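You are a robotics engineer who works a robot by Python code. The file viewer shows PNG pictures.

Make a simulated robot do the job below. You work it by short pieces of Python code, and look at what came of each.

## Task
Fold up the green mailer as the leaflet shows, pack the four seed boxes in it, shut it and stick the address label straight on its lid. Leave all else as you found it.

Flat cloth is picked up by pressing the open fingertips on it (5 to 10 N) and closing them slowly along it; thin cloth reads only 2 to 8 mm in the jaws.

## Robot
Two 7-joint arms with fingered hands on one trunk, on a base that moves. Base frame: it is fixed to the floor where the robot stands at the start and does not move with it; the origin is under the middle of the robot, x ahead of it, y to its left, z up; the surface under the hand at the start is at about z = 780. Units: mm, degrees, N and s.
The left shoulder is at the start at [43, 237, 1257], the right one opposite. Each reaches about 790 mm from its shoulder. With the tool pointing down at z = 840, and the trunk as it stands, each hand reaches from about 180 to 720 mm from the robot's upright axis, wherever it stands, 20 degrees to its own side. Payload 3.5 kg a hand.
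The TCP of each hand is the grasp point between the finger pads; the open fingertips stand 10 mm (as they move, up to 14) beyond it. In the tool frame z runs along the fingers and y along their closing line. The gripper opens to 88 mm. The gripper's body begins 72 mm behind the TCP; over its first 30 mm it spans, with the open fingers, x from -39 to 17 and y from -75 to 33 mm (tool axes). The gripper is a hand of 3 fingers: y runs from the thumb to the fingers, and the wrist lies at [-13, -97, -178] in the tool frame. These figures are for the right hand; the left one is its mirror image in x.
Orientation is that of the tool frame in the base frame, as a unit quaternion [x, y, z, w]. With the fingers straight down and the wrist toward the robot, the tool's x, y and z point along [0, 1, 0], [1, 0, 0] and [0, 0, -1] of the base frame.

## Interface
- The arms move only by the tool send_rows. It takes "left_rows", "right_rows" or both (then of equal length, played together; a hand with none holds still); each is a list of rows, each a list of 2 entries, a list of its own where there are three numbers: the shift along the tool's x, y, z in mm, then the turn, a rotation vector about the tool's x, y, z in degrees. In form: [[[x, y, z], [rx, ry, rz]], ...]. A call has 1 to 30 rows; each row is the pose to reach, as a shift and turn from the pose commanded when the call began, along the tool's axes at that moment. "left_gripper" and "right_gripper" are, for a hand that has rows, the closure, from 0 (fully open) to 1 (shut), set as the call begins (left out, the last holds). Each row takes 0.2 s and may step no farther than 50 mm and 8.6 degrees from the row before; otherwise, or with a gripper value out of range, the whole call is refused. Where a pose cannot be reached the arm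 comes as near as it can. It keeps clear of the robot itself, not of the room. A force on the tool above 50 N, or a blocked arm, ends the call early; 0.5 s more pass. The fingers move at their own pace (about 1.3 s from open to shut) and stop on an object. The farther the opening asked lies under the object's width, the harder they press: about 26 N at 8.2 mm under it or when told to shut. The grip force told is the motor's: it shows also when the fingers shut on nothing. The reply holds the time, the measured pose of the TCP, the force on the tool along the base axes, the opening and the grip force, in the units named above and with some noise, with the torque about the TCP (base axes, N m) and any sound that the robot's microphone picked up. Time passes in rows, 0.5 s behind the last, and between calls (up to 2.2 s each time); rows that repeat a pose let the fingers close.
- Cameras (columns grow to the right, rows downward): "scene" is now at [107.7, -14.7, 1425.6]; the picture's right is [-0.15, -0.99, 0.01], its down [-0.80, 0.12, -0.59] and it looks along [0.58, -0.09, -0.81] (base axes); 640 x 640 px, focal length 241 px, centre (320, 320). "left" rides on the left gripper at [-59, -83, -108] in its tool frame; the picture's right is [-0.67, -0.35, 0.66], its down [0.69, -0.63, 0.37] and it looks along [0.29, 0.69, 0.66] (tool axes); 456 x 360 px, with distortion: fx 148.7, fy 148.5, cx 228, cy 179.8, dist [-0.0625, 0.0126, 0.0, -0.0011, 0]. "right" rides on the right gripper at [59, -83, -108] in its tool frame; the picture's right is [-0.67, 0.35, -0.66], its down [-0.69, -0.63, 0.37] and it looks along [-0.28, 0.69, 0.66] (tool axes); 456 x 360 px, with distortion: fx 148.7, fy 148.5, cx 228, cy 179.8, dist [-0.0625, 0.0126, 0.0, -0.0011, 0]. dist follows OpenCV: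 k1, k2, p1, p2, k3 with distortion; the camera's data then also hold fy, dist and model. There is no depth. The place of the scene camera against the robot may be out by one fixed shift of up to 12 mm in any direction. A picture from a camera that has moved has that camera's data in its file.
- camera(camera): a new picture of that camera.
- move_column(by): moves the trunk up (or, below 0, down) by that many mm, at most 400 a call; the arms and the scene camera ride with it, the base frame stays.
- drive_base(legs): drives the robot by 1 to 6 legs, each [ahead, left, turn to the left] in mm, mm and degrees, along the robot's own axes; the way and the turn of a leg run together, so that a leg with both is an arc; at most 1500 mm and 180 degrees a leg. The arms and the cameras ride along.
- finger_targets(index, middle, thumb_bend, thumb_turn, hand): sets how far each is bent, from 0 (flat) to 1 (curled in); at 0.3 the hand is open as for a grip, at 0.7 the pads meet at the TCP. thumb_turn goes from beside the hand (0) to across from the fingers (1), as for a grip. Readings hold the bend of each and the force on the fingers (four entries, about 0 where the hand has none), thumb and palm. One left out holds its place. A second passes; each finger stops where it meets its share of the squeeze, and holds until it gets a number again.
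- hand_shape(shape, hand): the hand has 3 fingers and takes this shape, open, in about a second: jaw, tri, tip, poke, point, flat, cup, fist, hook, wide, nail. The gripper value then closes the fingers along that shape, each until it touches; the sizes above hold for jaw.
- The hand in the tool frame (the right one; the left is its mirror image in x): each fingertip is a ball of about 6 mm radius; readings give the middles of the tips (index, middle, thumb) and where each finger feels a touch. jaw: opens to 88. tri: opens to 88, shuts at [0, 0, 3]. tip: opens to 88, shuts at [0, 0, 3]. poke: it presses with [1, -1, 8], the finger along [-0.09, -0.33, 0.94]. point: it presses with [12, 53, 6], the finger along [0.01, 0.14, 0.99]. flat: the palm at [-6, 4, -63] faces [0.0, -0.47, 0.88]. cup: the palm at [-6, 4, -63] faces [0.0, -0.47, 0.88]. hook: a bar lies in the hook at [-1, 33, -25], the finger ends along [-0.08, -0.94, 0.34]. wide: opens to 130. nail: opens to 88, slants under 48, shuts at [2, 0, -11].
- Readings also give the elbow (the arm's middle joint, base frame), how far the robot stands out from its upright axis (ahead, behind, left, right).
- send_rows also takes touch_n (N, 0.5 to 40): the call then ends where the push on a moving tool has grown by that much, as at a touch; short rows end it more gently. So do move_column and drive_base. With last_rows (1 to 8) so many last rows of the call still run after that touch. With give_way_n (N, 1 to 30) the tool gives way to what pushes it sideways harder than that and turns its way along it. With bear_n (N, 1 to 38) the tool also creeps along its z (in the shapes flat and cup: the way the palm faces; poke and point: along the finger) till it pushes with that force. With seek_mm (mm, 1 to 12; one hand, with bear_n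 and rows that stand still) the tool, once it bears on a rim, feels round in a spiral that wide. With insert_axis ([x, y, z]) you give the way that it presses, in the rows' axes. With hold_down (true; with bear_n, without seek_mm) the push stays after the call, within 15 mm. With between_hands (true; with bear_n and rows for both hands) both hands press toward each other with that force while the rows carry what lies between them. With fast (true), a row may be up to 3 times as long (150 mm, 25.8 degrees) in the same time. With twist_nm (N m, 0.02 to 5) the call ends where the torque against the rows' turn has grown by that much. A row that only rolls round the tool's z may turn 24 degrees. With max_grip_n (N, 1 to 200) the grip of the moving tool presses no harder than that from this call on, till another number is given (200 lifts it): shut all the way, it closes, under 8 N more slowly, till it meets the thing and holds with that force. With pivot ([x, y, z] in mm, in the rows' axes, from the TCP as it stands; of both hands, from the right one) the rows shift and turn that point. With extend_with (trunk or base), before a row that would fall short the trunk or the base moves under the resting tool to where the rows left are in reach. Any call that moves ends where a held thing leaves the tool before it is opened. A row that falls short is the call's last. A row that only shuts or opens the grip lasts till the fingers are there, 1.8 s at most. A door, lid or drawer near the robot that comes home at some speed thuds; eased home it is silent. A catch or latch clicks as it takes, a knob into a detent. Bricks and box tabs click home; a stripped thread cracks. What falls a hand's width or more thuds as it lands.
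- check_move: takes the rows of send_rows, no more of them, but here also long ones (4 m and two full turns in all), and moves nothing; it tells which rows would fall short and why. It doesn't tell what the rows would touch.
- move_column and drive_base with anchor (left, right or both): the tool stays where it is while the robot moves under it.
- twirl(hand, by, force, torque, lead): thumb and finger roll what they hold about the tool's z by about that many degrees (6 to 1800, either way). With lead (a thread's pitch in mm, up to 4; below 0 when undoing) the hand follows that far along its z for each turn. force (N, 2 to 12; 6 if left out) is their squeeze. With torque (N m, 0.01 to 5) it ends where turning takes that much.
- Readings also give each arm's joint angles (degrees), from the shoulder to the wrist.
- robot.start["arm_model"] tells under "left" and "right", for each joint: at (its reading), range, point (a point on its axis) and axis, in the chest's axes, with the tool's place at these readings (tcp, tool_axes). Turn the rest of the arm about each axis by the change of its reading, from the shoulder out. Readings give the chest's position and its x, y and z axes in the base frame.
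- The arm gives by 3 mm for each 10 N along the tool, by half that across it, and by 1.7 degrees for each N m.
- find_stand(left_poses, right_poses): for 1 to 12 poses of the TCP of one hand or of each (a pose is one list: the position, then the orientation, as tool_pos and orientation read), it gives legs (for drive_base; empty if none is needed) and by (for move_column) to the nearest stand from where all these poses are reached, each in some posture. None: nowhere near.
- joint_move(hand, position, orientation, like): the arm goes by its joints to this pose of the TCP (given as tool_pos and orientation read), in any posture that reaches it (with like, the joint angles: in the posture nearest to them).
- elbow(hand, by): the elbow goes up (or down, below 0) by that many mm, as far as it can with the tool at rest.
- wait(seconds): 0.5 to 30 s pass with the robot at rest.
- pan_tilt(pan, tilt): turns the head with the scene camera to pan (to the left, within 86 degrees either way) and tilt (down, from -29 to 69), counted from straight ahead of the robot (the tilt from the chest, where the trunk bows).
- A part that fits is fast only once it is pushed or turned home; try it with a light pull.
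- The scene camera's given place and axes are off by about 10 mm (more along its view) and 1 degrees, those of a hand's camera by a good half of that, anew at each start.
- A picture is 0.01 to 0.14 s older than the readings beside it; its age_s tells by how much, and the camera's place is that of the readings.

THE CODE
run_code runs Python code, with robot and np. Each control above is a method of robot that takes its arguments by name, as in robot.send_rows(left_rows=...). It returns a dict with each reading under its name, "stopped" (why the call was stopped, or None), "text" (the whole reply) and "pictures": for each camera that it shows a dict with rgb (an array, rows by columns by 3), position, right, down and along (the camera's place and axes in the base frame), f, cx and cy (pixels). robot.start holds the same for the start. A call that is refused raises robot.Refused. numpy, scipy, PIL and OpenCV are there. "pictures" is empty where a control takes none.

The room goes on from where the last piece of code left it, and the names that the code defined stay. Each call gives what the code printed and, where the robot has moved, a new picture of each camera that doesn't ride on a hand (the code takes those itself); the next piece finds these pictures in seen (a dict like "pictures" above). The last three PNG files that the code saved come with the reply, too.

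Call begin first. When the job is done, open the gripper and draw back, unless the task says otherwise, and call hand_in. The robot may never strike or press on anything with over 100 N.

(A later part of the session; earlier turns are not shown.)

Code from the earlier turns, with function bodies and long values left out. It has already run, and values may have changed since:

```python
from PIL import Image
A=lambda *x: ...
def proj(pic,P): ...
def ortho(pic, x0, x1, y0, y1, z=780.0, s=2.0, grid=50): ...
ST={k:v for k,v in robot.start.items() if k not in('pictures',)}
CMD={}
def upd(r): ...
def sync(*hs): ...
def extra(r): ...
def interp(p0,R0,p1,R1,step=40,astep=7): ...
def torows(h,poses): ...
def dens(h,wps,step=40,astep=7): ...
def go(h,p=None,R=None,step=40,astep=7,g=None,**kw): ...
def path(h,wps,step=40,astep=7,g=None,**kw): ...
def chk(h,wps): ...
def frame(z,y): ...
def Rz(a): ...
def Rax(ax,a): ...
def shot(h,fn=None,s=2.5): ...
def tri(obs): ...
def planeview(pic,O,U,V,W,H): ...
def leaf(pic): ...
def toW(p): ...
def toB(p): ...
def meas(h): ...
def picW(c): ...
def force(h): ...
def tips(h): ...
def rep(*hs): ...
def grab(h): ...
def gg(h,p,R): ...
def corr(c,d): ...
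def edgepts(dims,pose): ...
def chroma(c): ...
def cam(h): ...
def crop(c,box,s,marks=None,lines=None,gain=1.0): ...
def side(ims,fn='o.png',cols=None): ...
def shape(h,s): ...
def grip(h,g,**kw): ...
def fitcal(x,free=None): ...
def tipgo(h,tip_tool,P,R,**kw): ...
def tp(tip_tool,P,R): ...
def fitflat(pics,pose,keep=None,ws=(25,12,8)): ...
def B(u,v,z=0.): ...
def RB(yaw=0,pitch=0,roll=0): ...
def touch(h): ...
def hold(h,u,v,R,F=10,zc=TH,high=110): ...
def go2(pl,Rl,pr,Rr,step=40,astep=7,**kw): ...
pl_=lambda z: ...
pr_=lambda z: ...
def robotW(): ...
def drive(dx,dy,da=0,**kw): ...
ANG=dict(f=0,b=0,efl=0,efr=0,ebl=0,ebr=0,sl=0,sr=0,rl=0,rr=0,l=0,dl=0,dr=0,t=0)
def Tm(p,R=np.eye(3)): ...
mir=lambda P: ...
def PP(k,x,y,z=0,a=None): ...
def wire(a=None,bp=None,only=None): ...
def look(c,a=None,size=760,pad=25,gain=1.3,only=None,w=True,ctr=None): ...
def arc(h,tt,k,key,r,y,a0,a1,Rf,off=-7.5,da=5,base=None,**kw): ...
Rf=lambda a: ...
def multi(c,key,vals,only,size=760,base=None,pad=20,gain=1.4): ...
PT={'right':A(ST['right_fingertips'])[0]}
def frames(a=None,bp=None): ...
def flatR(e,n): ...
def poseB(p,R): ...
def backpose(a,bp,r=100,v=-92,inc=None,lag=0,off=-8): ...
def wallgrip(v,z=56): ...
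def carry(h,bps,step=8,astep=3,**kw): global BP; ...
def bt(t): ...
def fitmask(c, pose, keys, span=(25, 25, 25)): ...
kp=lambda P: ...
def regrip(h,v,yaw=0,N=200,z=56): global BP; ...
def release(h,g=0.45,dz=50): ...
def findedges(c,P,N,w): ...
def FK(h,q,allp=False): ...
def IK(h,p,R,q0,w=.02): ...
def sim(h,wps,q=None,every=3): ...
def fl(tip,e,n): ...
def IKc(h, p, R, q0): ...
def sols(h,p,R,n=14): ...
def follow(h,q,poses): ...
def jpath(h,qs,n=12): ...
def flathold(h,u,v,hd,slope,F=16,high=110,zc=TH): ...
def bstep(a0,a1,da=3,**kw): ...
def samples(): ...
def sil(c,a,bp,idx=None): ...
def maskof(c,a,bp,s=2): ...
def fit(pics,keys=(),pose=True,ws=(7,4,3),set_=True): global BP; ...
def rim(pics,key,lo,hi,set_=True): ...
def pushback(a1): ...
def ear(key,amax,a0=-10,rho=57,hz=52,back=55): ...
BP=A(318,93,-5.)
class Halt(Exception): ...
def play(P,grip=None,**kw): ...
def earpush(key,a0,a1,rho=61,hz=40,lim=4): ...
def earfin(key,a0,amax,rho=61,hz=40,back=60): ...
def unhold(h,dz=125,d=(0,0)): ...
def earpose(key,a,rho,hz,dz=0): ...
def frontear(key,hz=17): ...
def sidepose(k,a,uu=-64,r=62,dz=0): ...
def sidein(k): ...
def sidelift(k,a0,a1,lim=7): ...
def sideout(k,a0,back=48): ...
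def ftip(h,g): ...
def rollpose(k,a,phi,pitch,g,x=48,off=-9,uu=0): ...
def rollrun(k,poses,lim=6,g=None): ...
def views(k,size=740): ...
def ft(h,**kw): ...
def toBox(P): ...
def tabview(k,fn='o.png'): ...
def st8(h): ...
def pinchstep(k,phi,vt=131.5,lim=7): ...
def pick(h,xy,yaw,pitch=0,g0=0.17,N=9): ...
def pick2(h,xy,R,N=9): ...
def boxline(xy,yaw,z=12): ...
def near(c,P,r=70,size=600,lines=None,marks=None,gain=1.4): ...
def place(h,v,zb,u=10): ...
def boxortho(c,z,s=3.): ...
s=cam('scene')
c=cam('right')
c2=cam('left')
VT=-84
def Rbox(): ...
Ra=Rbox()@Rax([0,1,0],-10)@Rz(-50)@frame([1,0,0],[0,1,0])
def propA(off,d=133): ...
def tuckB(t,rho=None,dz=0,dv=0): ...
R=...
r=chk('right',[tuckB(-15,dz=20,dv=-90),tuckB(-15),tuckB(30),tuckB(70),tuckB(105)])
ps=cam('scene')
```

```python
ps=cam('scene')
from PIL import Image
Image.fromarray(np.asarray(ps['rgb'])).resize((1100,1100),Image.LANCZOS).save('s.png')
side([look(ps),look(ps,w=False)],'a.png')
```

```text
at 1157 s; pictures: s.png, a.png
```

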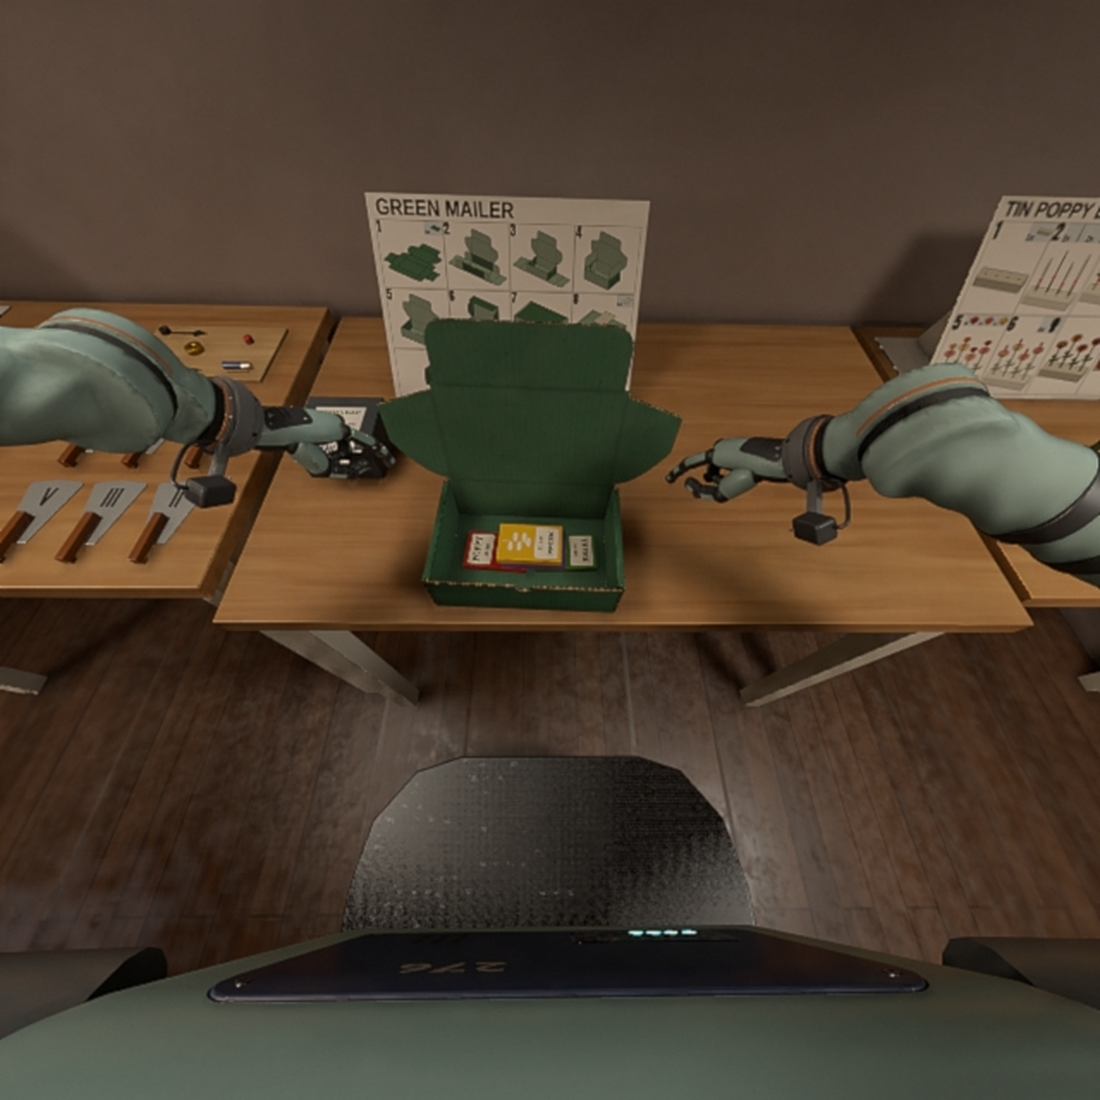

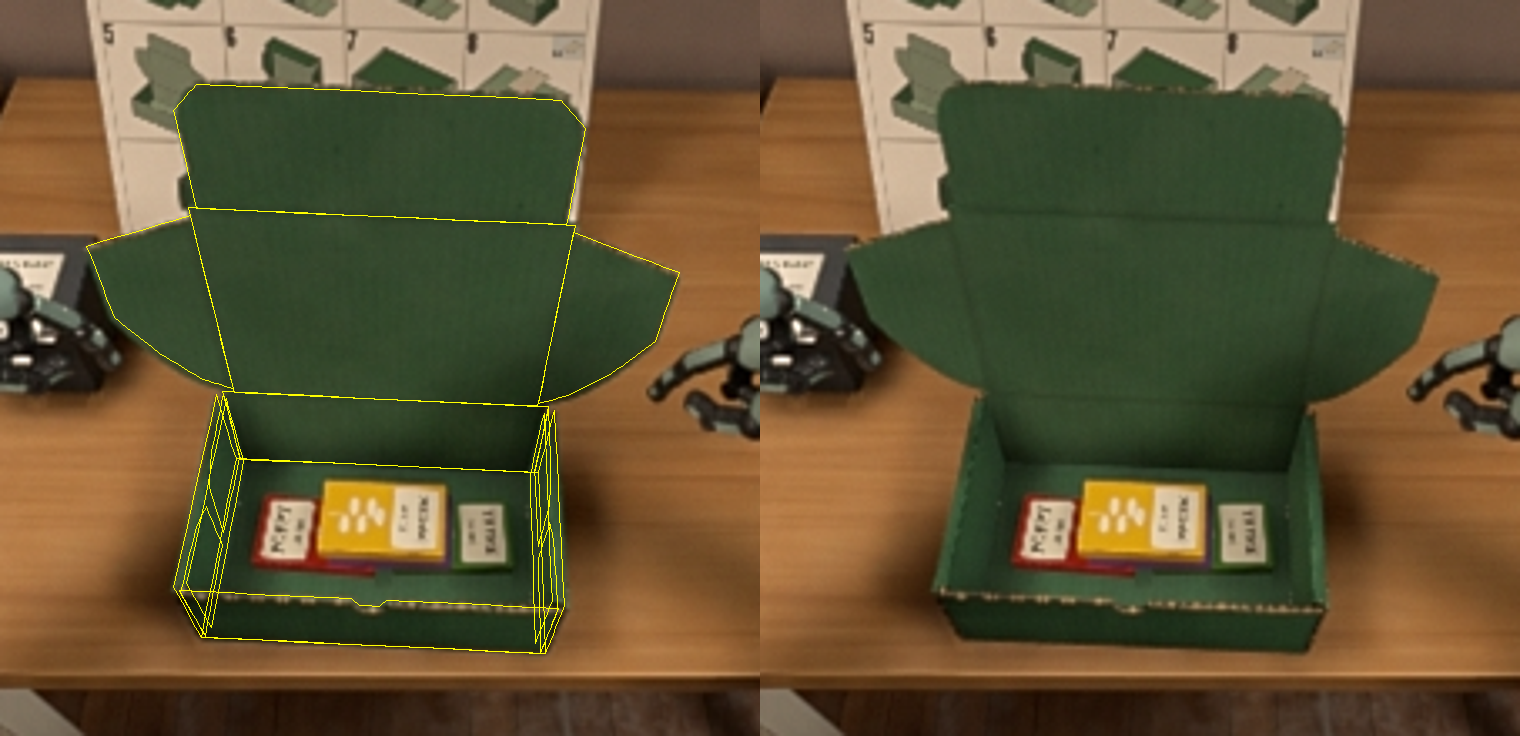

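```python
rep()
w1=(propA(100)[0]+A(0,120,0),Ra)
print(toBox(meas('left')[0]),toBox(w1[0]),toBox(propA(40)[0]))
p0,R0=meas('left')
path('left',[(p0+A(-70,0,30),R0),(w1[0]+A(0,100,0),Ra),w1,propA(40)],step=30,astep=7)
rep('left')
ps=cam('scene'); pl=cam('left')
side([look(ps),look(pl)],'a.png')
```

```text
t=1157.3 stopped=None
 left p=[406.4 658.3 941. ] z=[-0. -0. -1.] y=[ 0.73 -0.68  0.  ] F=[ 0.3 -0.3  0.4] gap=80.8 grip=0.0 ff=[0.0, 0.0, 0.0, 0.0, 0.0, 0.1] J=[92, 88, -95, 123, 92, -37, 26]
    tips=[[438.1, 614.4, 940.9], [407.5, 668.2, 988.8], [415.4, 629.4, 964.1]]
 right p=[388.1 239.3 930.5] z=[-0.  0. -1.] y=[0.8 0.6 0. ] F=[ 0.1 -0.1  0.1] gap=0.0 grip=0.1 ff=[0.0, 0.1, 0.1, 0.1, 0.0, 0.0] J=[43, 68, -34, 129, 84, -78, 49]
    tips=[[423.9, 282.1, 931.4], [388.5, 228.9, 976.6], [401.3, 267.6, 953.6]]
[  0.96167261 203.58280035 160.7       ] [-61.25138002   1.83950657 198.4694734 ] [   4.56771465 -118.01579024  195.52607059]
t=1163.6 stopped=None
 left p=[395.  335.4 974.8] z=[ 0.59 -0.8   0.11] y=[0.79 0.6  0.13] F=[-0.1  0.8 -0.1] gap=80.8 grip=0.0 ff=[0.0, 0.0, 0.0, 0.1, 0.1, 0.0] J=[11, -4, -45, 109, -63, -39, 160]
    tips=[[435.0, 367.4, 992.5], [363.3, 369.8, 961.0], [399.4, 369.7, 990.7]]
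at 1164 s; pictures: scene, a.png
```

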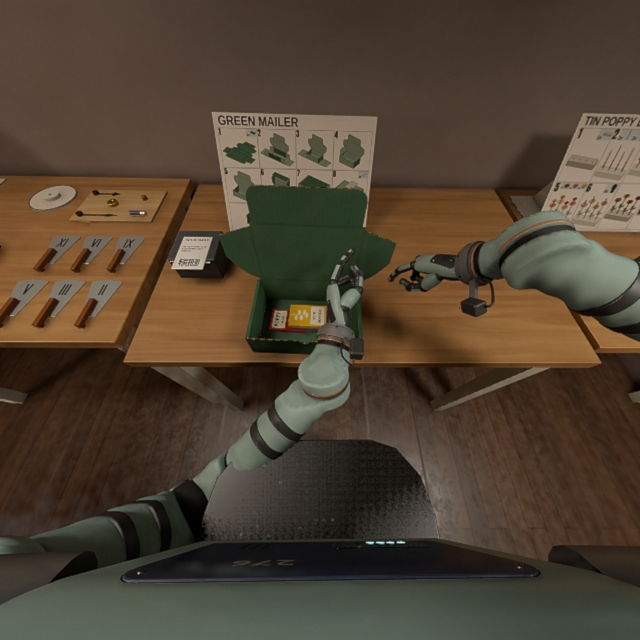

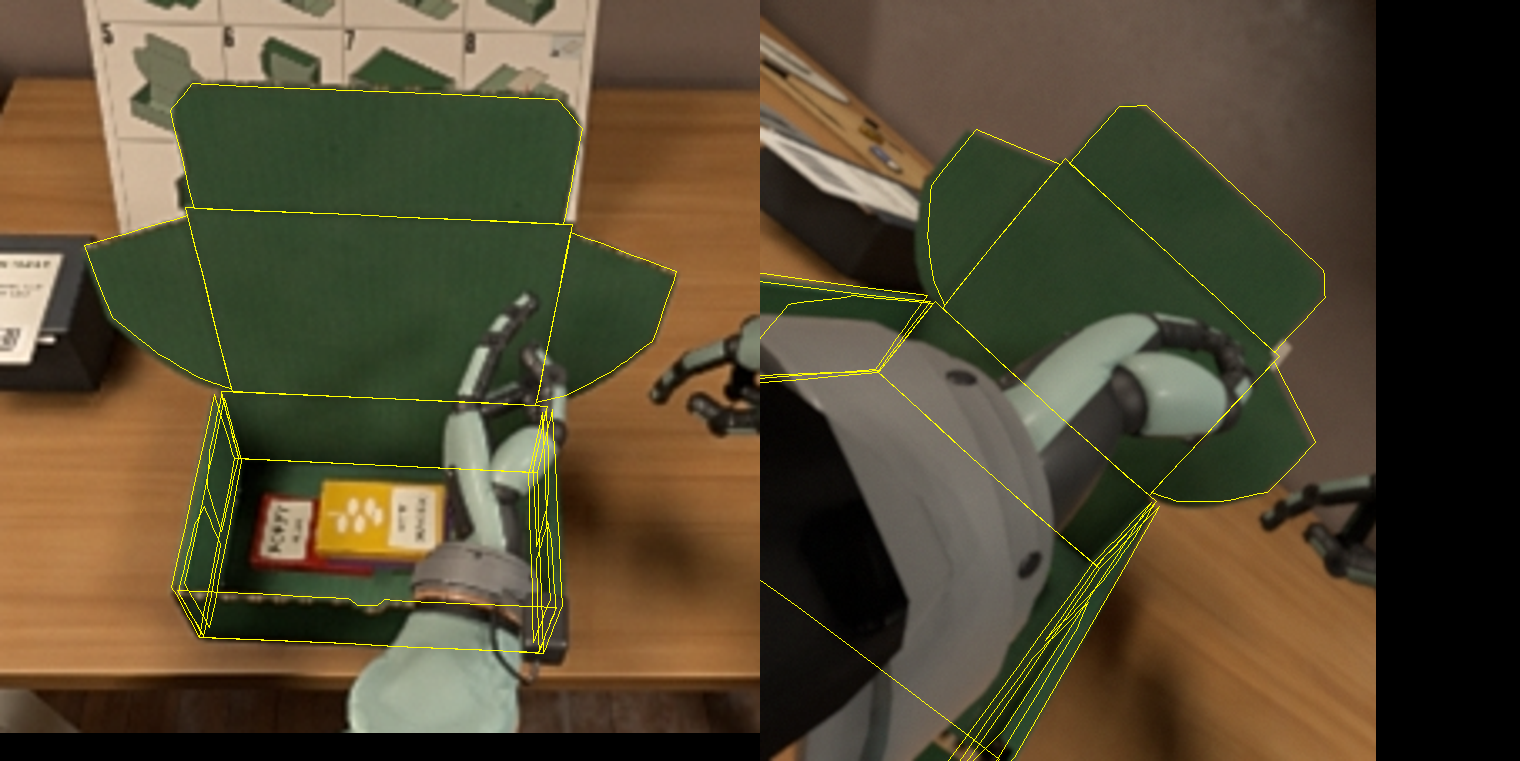

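```python
w=tuckB(-15,dz=20,dv=-110); print(toBox(w[0]),w[0])
p0,R0=meas('right')
m=(A(430,200,1050),RB(65,15))
chk('right',[m,w])
path('right',[m,w],step=30,astep=7)
rep('right')
ps=cam('scene'); pr=cam('right')
fit([ps,pr],['l'])
side([look(ps),look(pr)],'a.png')
```

```text
[ 127.04700135 -240.07060056  278.96603737] [ 510.51829594  209.00645423 1059.26603737]
every row is in reach
right fingertips at the last pose, as now bent (base frame): [[518.0, -235.0, 1087.0], [526.0, -312.0, 1099.0], [509.0, -269.0, 1093.0]]
t=1166.6 stopped=None
 right p=[ 508.7  209.4 1058.9] z=[ 0.04  0.5  -0.87] y=[0.07 0.86 0.5 ] F=[0.1 0.4 0.3] gap=80.7 grip=0.0 ff=[0.0, 0.0, 0.0, 0.0, 0.0, 0.1] J=[60, 53, -19, 70, 152, -101, -31]
    tips=[[501.3, 255.0, 1085.5], [513.9, 179.2, 1097.7], [494.4, 220.9, 1091.5]]
fit [394.2 455.5  -2.6] {'l': 0.5} sd [0.2 0.2 0.1 0.2] n [110, 136] med 0.62
at 1167 s; pictures: scene, a.png
```

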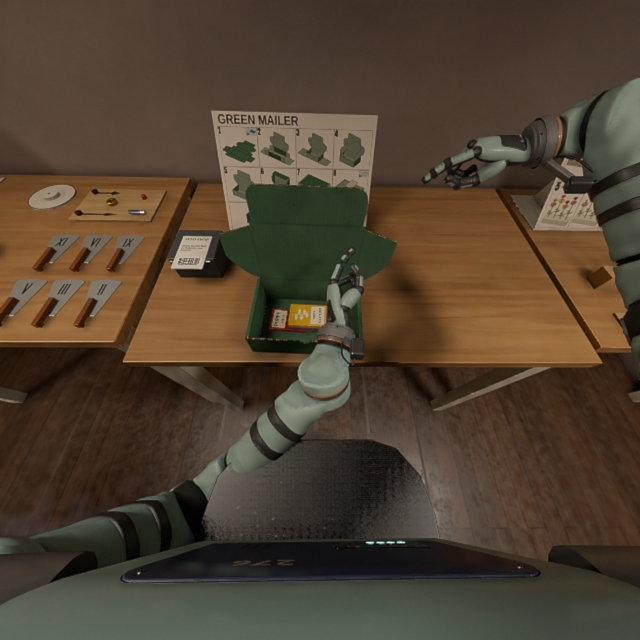

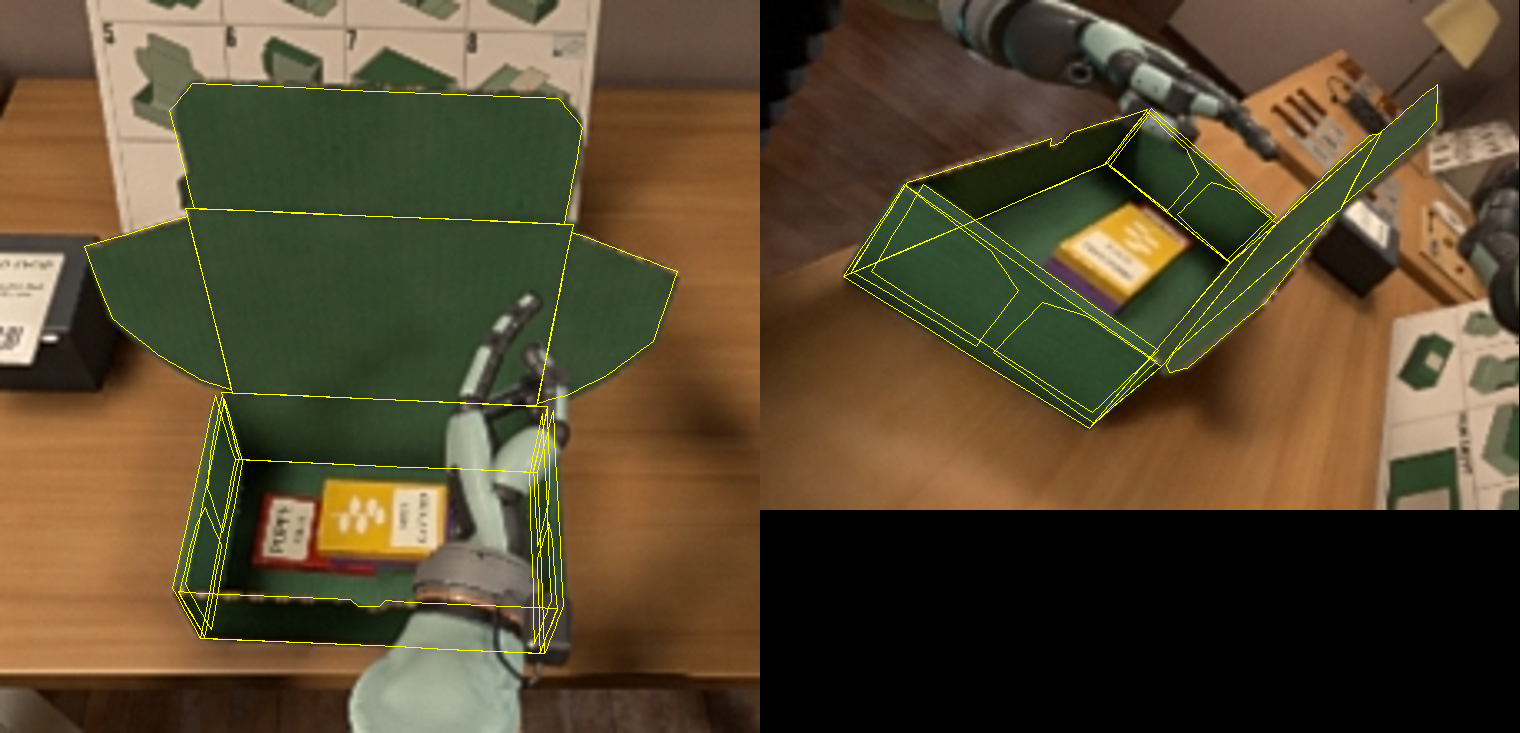

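```python
path('right',[tuckB(-15,dz=10,dv=-30),tuckB(-12)],step=25)
go('left',*propA(8),step=15)
r=go('left',*propA(0.5),step=1.5,touch_n=1.0)
rep()
ps=cam('scene'); pr=cam('right')
print(toBox(tips('left')[0]),toBox(PP('l',133,VT,6)),toBox(tips('right')[0]))
side([look(ps),look(pr)],'a.png')
```

```text
!! left off by 4.2 [-3.2  2.3  1.4]
t=1172.0 stopped=None
 left p=[434.  336.4 973.5] z=[ 0.59 -0.8   0.11] y=[0.79 0.6  0.13] F=[-1.2  0.6 -0.5] gap=80.8 grip=0.1 ff=[0.1, 0.0, 0.0, 0.0, 0.0, 0.0] J=[20, -1, -44, 103, -59, -42, 166]
    tips=[[474.0, 368.4, 991.1], [402.4, 370.9, 959.7], [438.4, 370.8, 989.4]]
 right p=[ 512.6  319.4 1042.4] z=[ 0.04  0.5  -0.87] y=[0.07 0.86 0.5 ] F=[ 0.3  0.  -0.5] gap=80.7 grip=0.1 ff=[0.1, 0.0, 0.0, 0.1, 0.0, 0.1] J=[62, 42, -23, 77, 137, -87, -29]
    tips=[[505.2, 365.1, 1069.0], [517.7, 289.3, 1081.2], [498.3, 330.9, 1075.0]]
[ 83.72814758 -83.32036411 210.79701133] [ 82.48819791 -84.         212.49084834] [114.96308018 -85.19233461 288.70166504]
at 1172 s; pictures: scene, a.png
```

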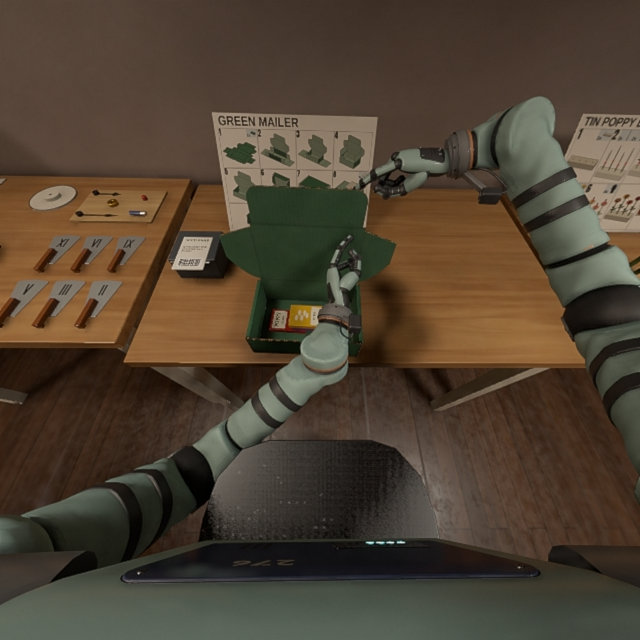

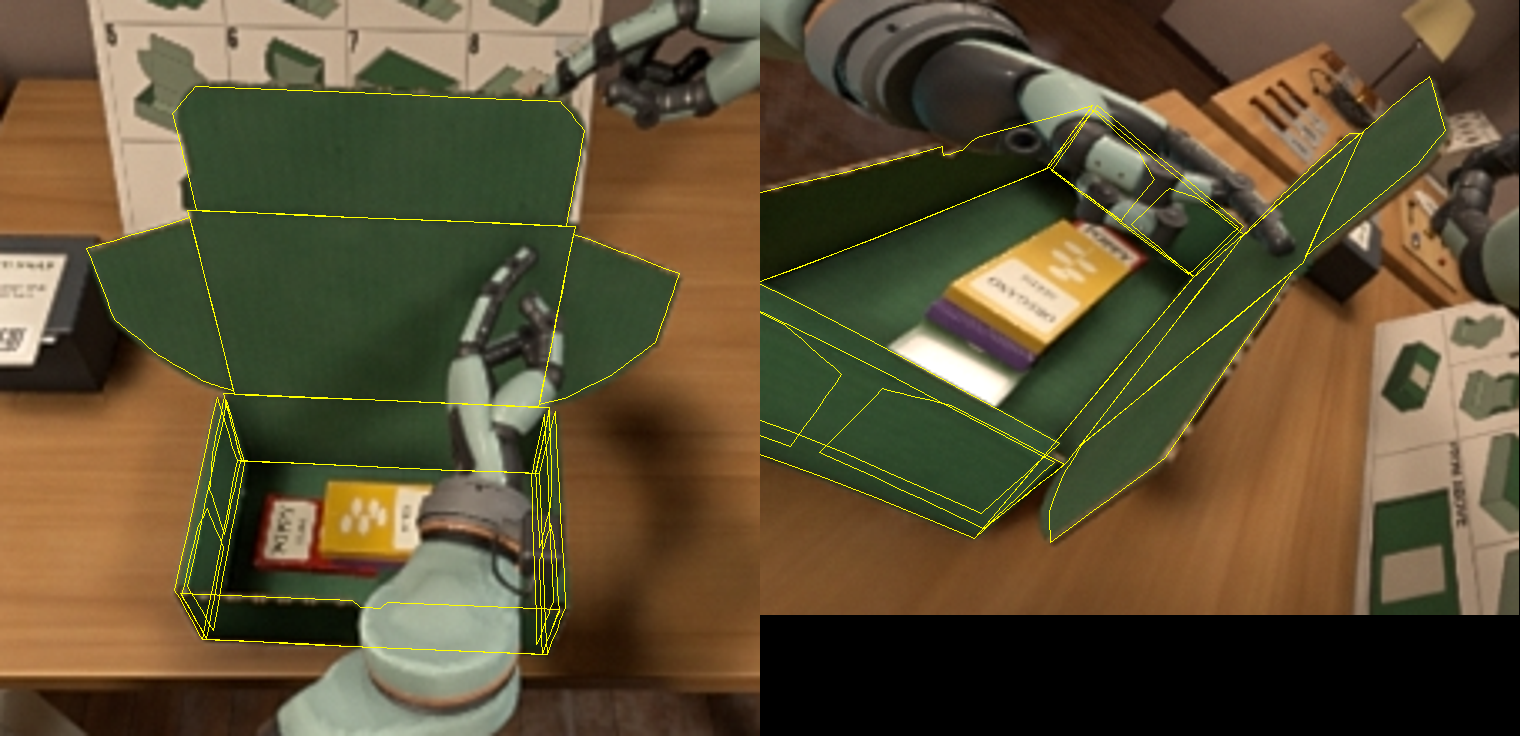

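```python
sync('left','right')
r=play({'right':[tuckB(t) for t in np.arange(-9,31,3)]},touch_n=8)
rep()
ps=cam('scene'); pr=cam('right')
print(toBox(tips('left')[0]),toBox(tips('right')[0]))
side([look(ps,{'t':30}),look(pr,{'t':30})],'a.png')
```

```text
t=1175.3 stopped=None
 left p=[434.6 335.7 974. ] z=[ 0.6  -0.79  0.11] y=[0.78 0.61 0.13] F=[-2.7 -1.2 -1.4] gap=0.0 grip=0.0 ff=[4.2, 0.0, 0.1, 0.1, 0.0, 0.0] J=[20, -2, -44, 103, -60, -42, 166]
    tips=[[475.0, 367.2, 992.2], [402.7, 370.0, 960.2], [438.7, 370.1, 989.9]]
 right p=[ 471.9  321.7 1036.6] z=[ 0.04  0.5  -0.86] y=[0.07 0.86 0.5 ] F=[3.6 0.4 1.8] gap=0.1 grip=0.1 ff=[3.5, 0.1, 0.0, 0.0, 0.0, 0.1] J=[55, 46, -22, 90, 135, -82, -25]
    tips=[[464.4, 369.8, 1064.2], [477.3, 291.4, 1075.3], [457.7, 333.0, 1069.2]]
[ 84.79834953 -84.53214475 211.88402909] [ 73.99398261 -82.40390289 283.8746847 ]
at 1175 s; pictures: scene, a.png
```

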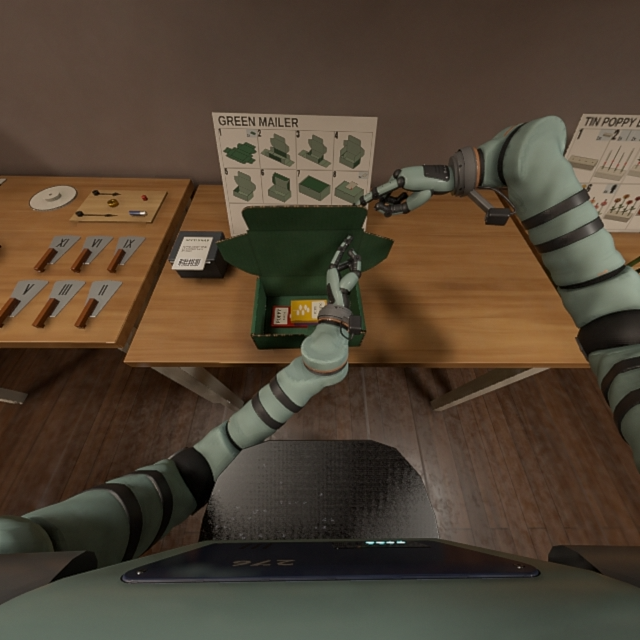

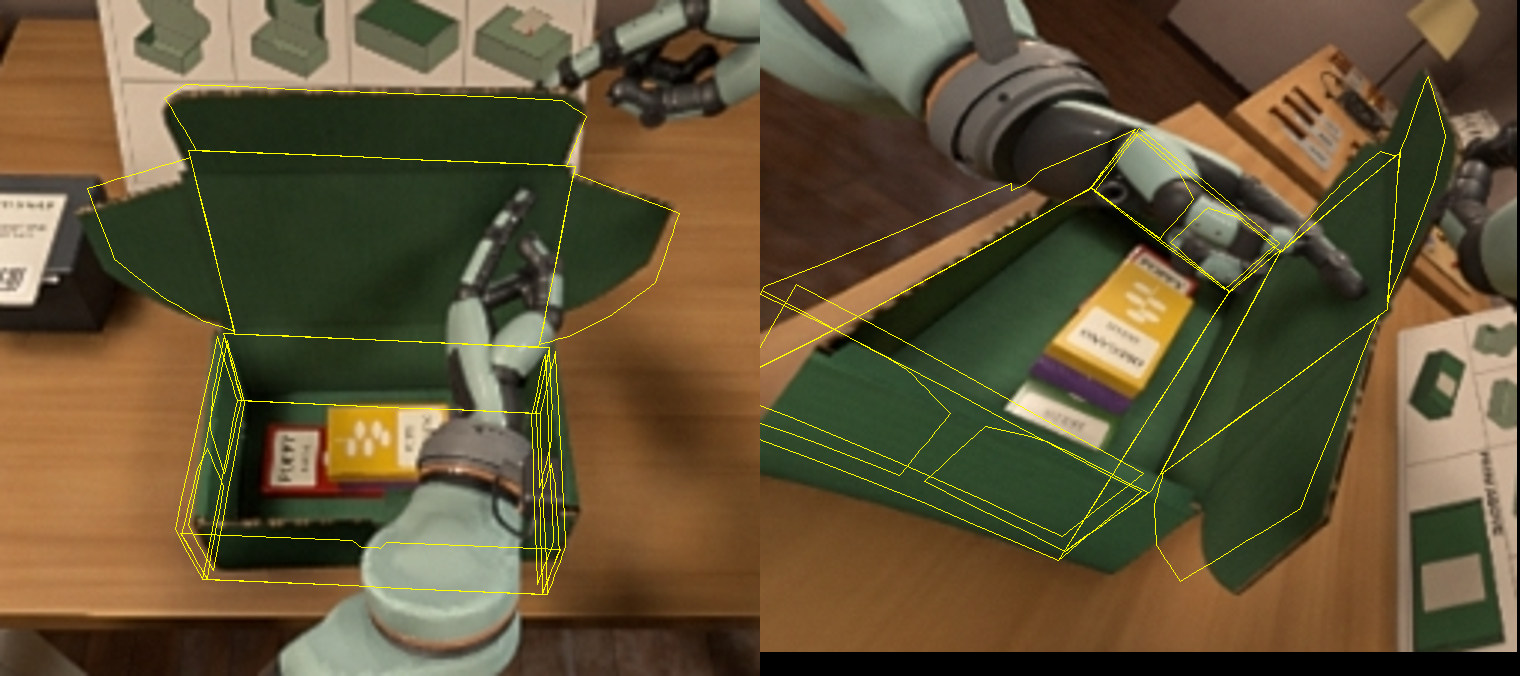

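```python
BP0=BP.copy()
BP=A(408,446,3.0); ANG.update(l=8,t=15)
fit([ps,pr],['l','t'],ws=(10,7,4,3))
print(toBox(tips('left')[0]),toBox(tips('right')[0]))
side([look(ps),look(pr)],'a.png')
```

```text
fit [412.5 452.2   1.9] {'l': 10.5, 't': 15.7} sd [0.2 0.2 0.1 0.2 0.7] n [108, 74] med 0.52
[ 59.66841388 -87.11269522 211.88402909] [ 49.06852838 -84.12837197 283.8746847 ]
at 1175 s; pictures: a.png
```

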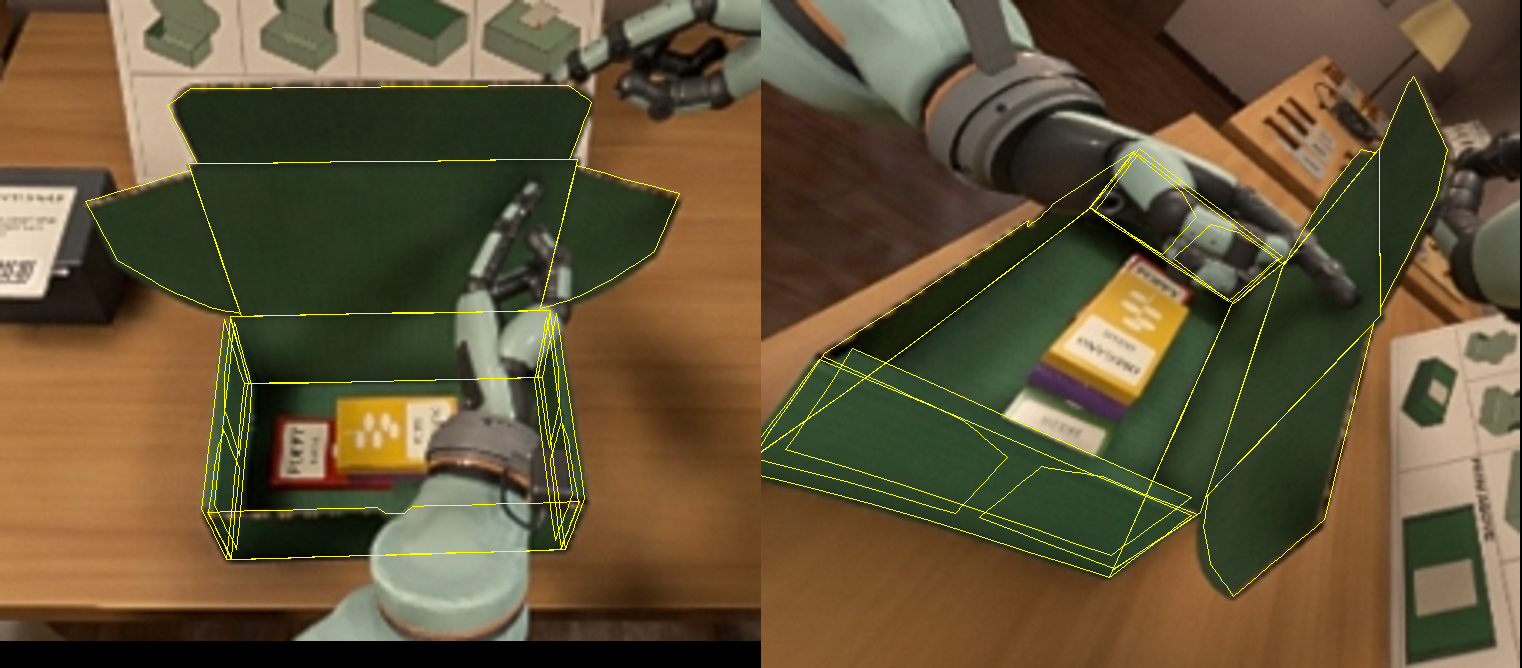

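```python
def inP(k,P,a=None): return (np.linalg.inv(frames(a)[k])@A(*P,1))[:3]
print('R in tuck',inP('t',tips('right')[0]).round(1),'L in lid',inP('l',tips('left')[0]).round(1))
Rr=meas('right')[1]
def tuckC(t,rho,v=-84): return tp(PT['right'],PP('t',rho,v,-9,{'t':t}),Rr)
print(tuckC(15.7,60)[0]-meas('right')[0])
r=play({'right':[tuckC(t,np.interp(t,[16,45],[60,55])) for t in np.arange(19,46,3)]},touch_n=8)
rep()
ps=cam('scene'); pr=cam('right')
ANG['t']=38; fit([ps,pr],['l','t'],ws=(10,7,4,3))
print('R in tuck',inP('t',tips('right')[0]).round(1),'L in lid',inP('l',tips('left')[0]).round(1))
side([look(ps),look(pr)],'a.png')
```

```text
R in tuck [ 56.8 -84.1  -8.5] L in lid [134.2 -87.1   5.5]
[0.08415032 1.81944373 4.07842398]
t=1177.6 stopped=None
 left p=[432.7 335.6 972.1] z=[ 0.6  -0.79  0.11] y=[0.78 0.61 0.13] F=[-4.7 -0.3 -2.8] gap=80.4 grip=0.0 ff=[4.8, 0.1, 0.0, 0.1, 0.0, 0.1] J=[19, -2, -44, 103, -60, -42, 166]
    tips=[[472.1, 367.6, 990.1], [400.8, 369.9, 958.4], [436.9, 370.0, 988.0]]
 right p=[ 452.4  322.6 1025.2] z=[ 0.04  0.5  -0.86] y=[0.07 0.86 0.5 ] F=[ 3.4 -0.1  2.2] gap=80.5 grip=0.0 ff=[4.6, 0.0, 0.0, 0.1, 0.0, 0.0] J=[51, 47, -21, 96, 133, -80, -24]
    tips=[[445.2, 369.0, 1052.8], [457.8, 292.3, 1063.8], [438.3, 333.9, 1057.9]]
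fit [430.4 452.5   5.5] {'l': 21.2, 't': 22.3} sd [0.3 0.2 0.1 0.3 1.2] n [79, 80] med 0.57
R in tuck [ 57.3 -84.5 -10. ] L in lid [138.9 -88.5   6.3]
at 1178 s; pictures: scene, a.png
```

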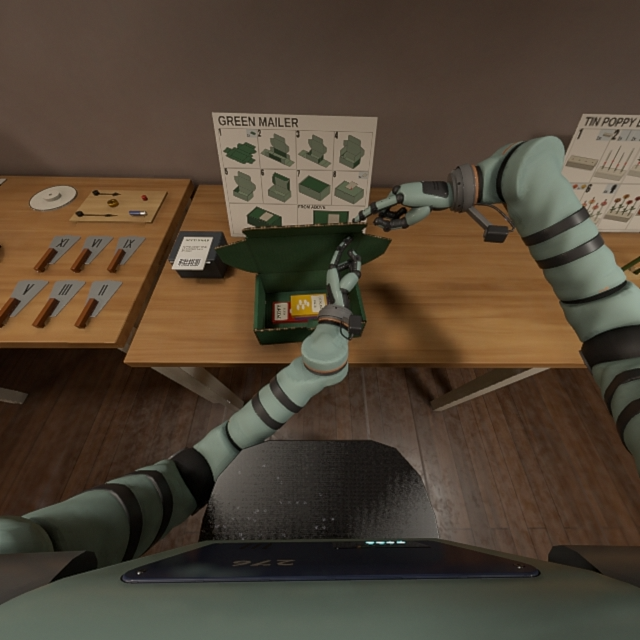

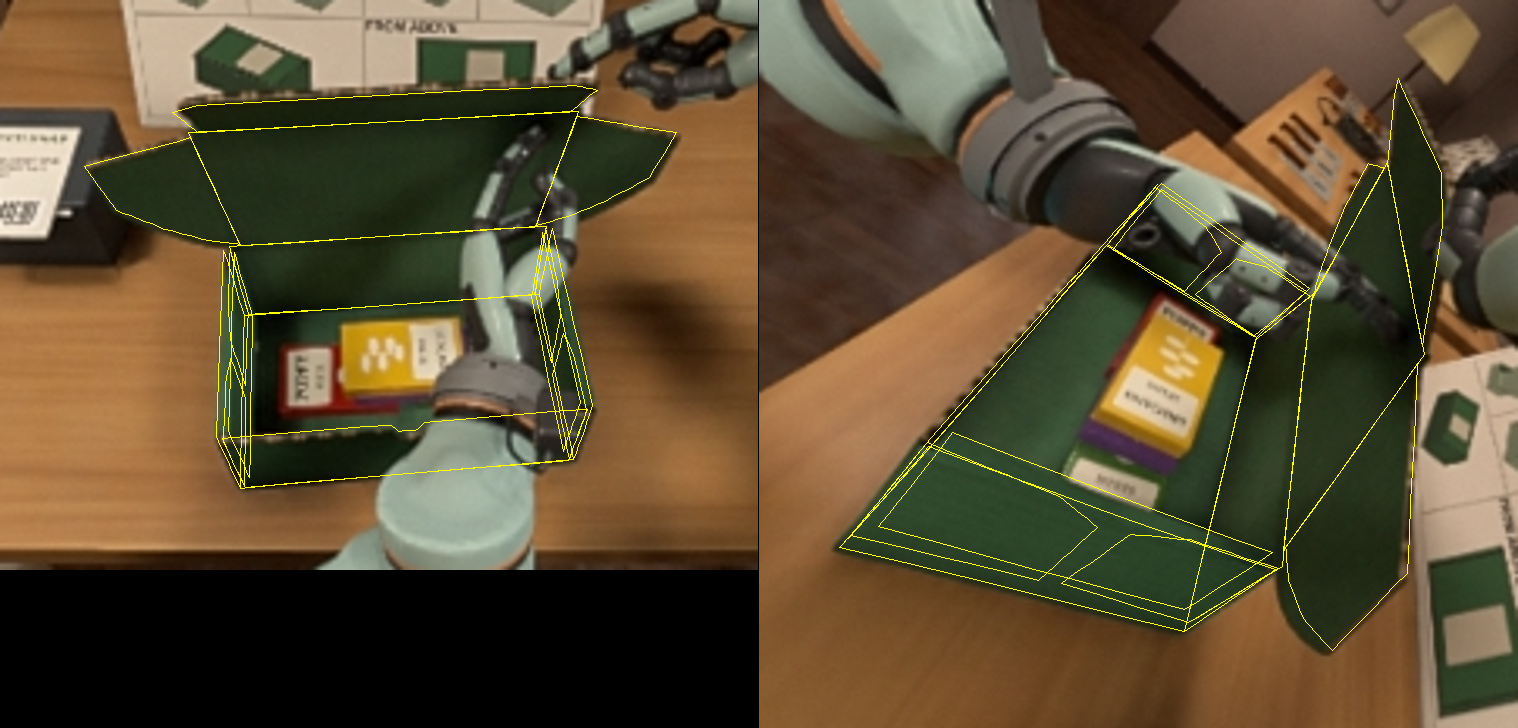

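```python
def tuckstep(dt,rho1=57,n=6):
    global ps,pr
    q=inP('t',tips('right')[0]); t0=ANG['t']; p0=meas('right')[0]
    base=tp(PT['right'],PP('t',q[0],q[1],q[2],{'t':t0}),Rr)[0]
    off=CMD['right'][0]-base
    W=[(tp(PT['right'],PP('t',q[0]+(rho1-q[0])*k/n,q[1],q[2],{'t':t0+dt*k/n}),Rr)[0]+off,Rr) for k in range(1,n+1)]
    r=play({'right':W},touch_n=8)
    print(r['stopped'],'FL',force('left').round(1),'FR',force('right').round(1),ST['left_finger forces'],ST['right_finger forces'])
    ps=cam('scene'); pr=cam('right')
    ANG['t']=t0+dt*.7; fit([ps,pr],['l','t'],ws=(10,7,4,3))
    print('R in tuck',inP('t',tips('right')[0]).round(1),'L in lid',inP('l',tips('left')[0]).round(1))
    side([look(ps),look(pr)],'a.png')
tuckstep(18,58)
```

```text
None FL [-5.3  0.5 -3.5] FR [ 4.  -0.4  2.4] [5.6, 0.0, 0.0, 0.0, 0.0, 0.1] [4.5, 0.0, 0.0, 0.0, 0.0, 0.0]
fit [438.4 456.5   8.2] {'l': 24.4, 't': 33.2} sd [0.3 0.3 0.2 0.2 4.6] n [80, 66] med 0.46
R in tuck [ 64.5 -86.1  -4.6] L in lid [143.8 -91.9   9.3]
at 1179 s; pictures: scene, a.png
```

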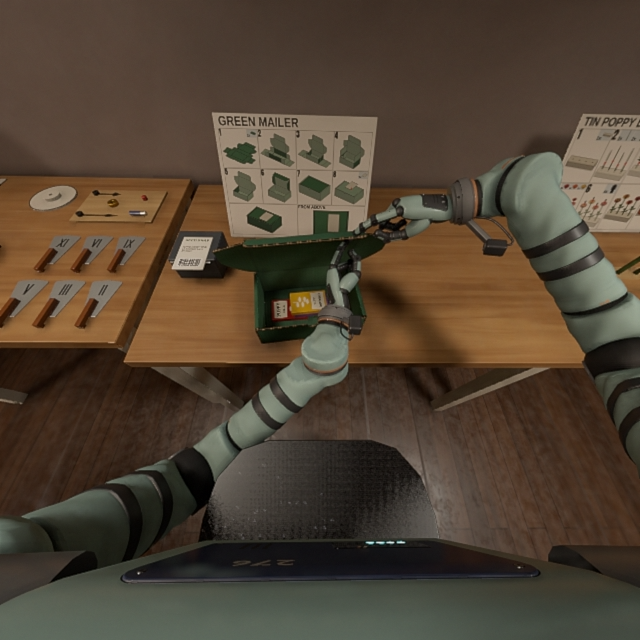

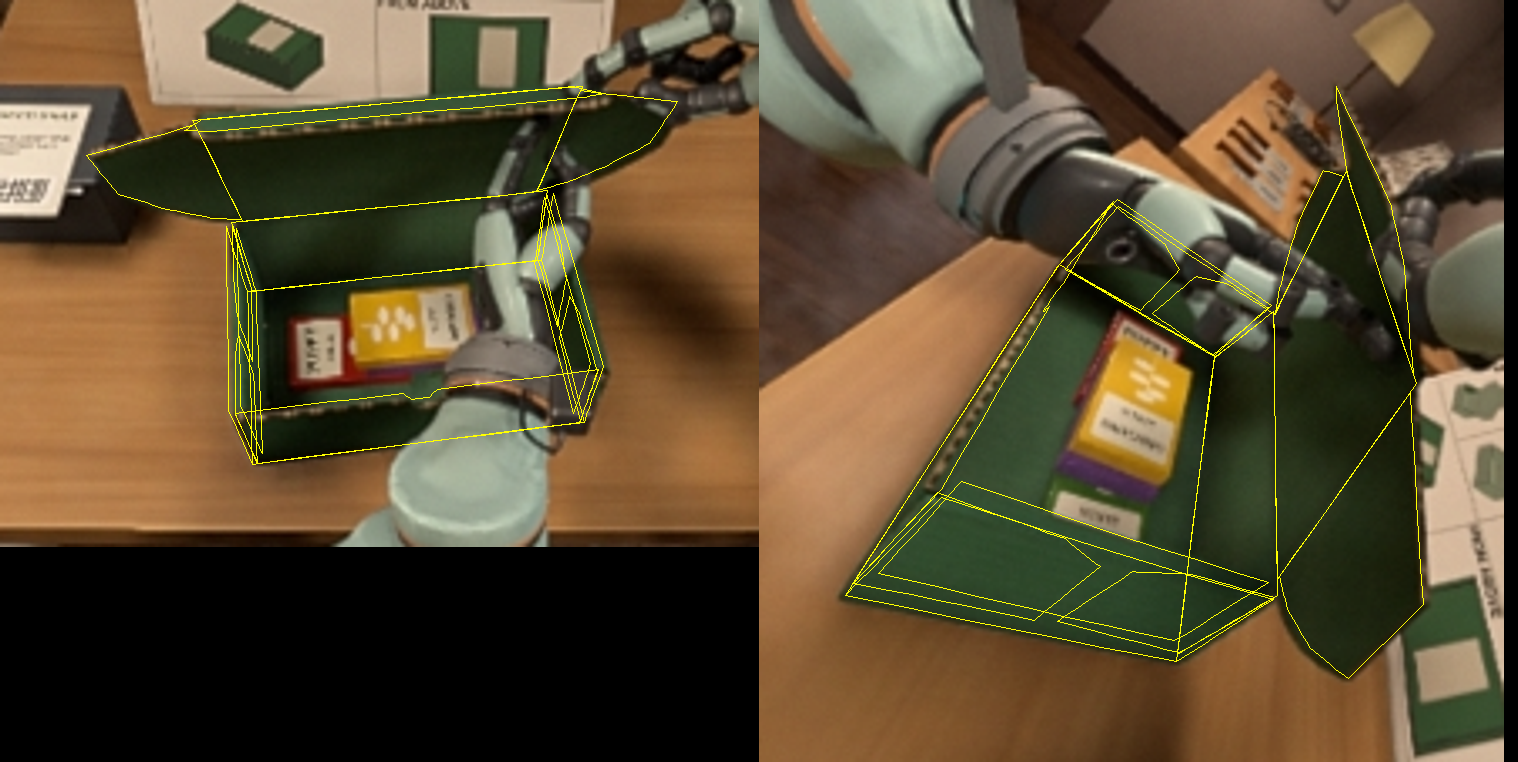

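```python
sync('left')
tipL=tips('left')[0]; pL,RL=meas('left'); tt=RL.T@(tipL-pL); print(tt)
for d in(10,20):
    R=Rax([0,1,0],-d)@RL; w=tp(tt,tipL,R); print(d,'wrist',(w[0]+R@A(13,-97,-178)).round(),'ring',(w[0]+R@A(13,-45,-100)).round(),'cam',(w[0]+R@A(-58,-84,-107)).round()); chk('left',[w])
print('front wall top at v=-84',PP('f',76,84,0).round())
side([look(ps,w=False,gain=1.8),look(pr,w=False,gain=1.8)],'a.png')
```

```text
[-11.3  54.4   0.2]
10 wrist [267. 417. 889.] ring [350. 387. 920.] cam [293. 369. 975.]
left hand would fall short: row 1 (row 1: joint 7 at its end (1 is at the shoulder); short by 4.0 mm and 5.0 degrees; another posture of the arm reaches the last pose; with extend_with the robot looks for a place from which the rows are in reach)
left fingertips at the last pose, as now bent (base frame): [[498.0, -120.0, 992.0], [433.0, -114.0, 947.0], [464.0, -116.0, 983.0]]
20 wrist [287. 417. 855.] ring [364. 387. 900.] cam [298. 369. 944.]
left hand would fall short: row 1 (row 1: joint 7 at its end (1 is at the shoulder); short by 12.0 mm and 16.0 degrees; another posture of the arm reaches the last pose; with extend_with the robot looks for a place from which the rows are in reach)
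left fingertips at the last pose, as now bent (base frame): [[498.0, -120.0, 992.0], [442.0, -115.0, 936.0], [466.0, -116.0, 977.0]]
front wall top at v=-84 [373. 362. 859.]
at 1179 s; pictures: scene, a.png
```

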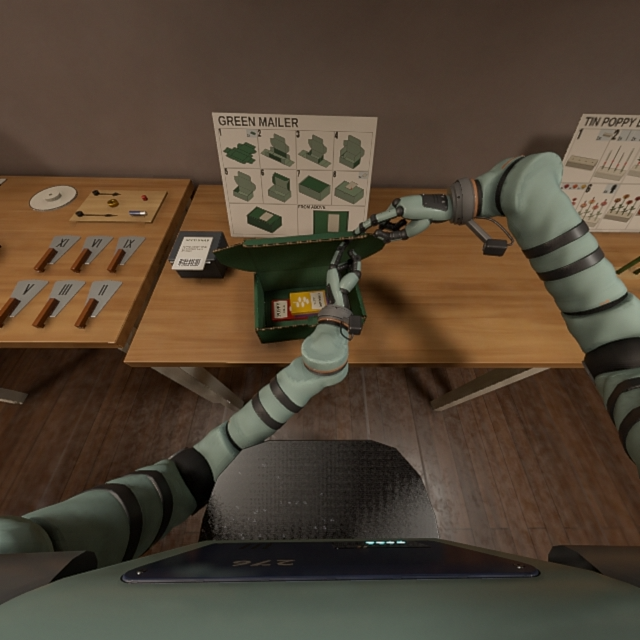

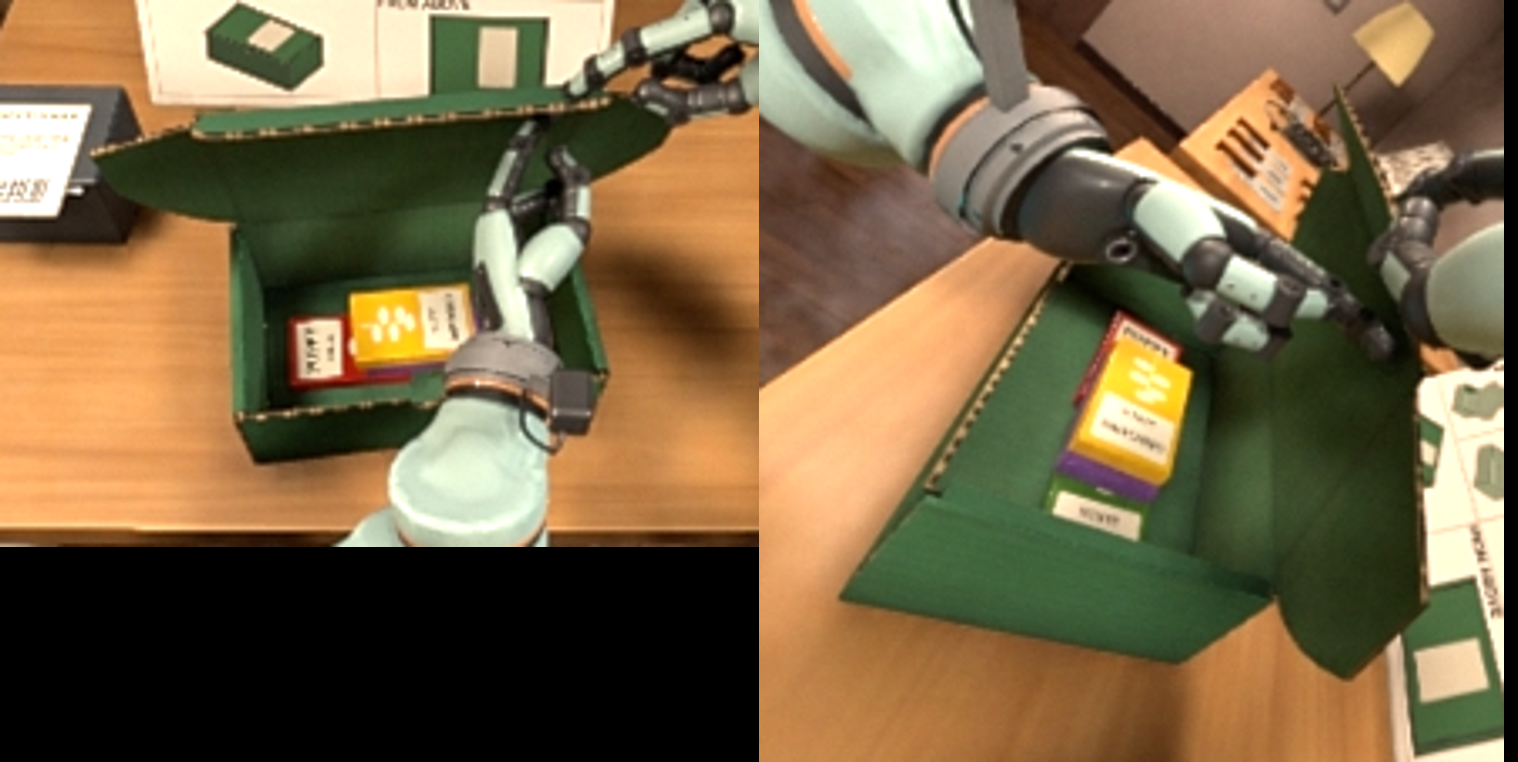

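```python
ANG['t']=37
tuckstep(24,58,8)
side([look(ps),look(pr),look(ps,w=False,gain=1.8),look(pr,w=False,gain=1.8)],'a.png',2)
```

```text
None FL [-3.3 -0.7 -3.2] FR [3.3 0.3 3.6] [4.3, 0.0, 0.0, 0.0, 0.0, 0.0] [4.1, 0.1, 0.0, 0.0, 0.0, 0.0]
fit [444.1 456.    8.8] {'l': 27.8, 't': 31.6} sd [0.2 0.2 0.2 0.1 1.5] n [97, 81] med 0.4
R in tuck [ 57.2 -84.8  12.5] L in lid [145.8 -91.9   7.2]
at 1181 s; pictures: scene, a.png
```

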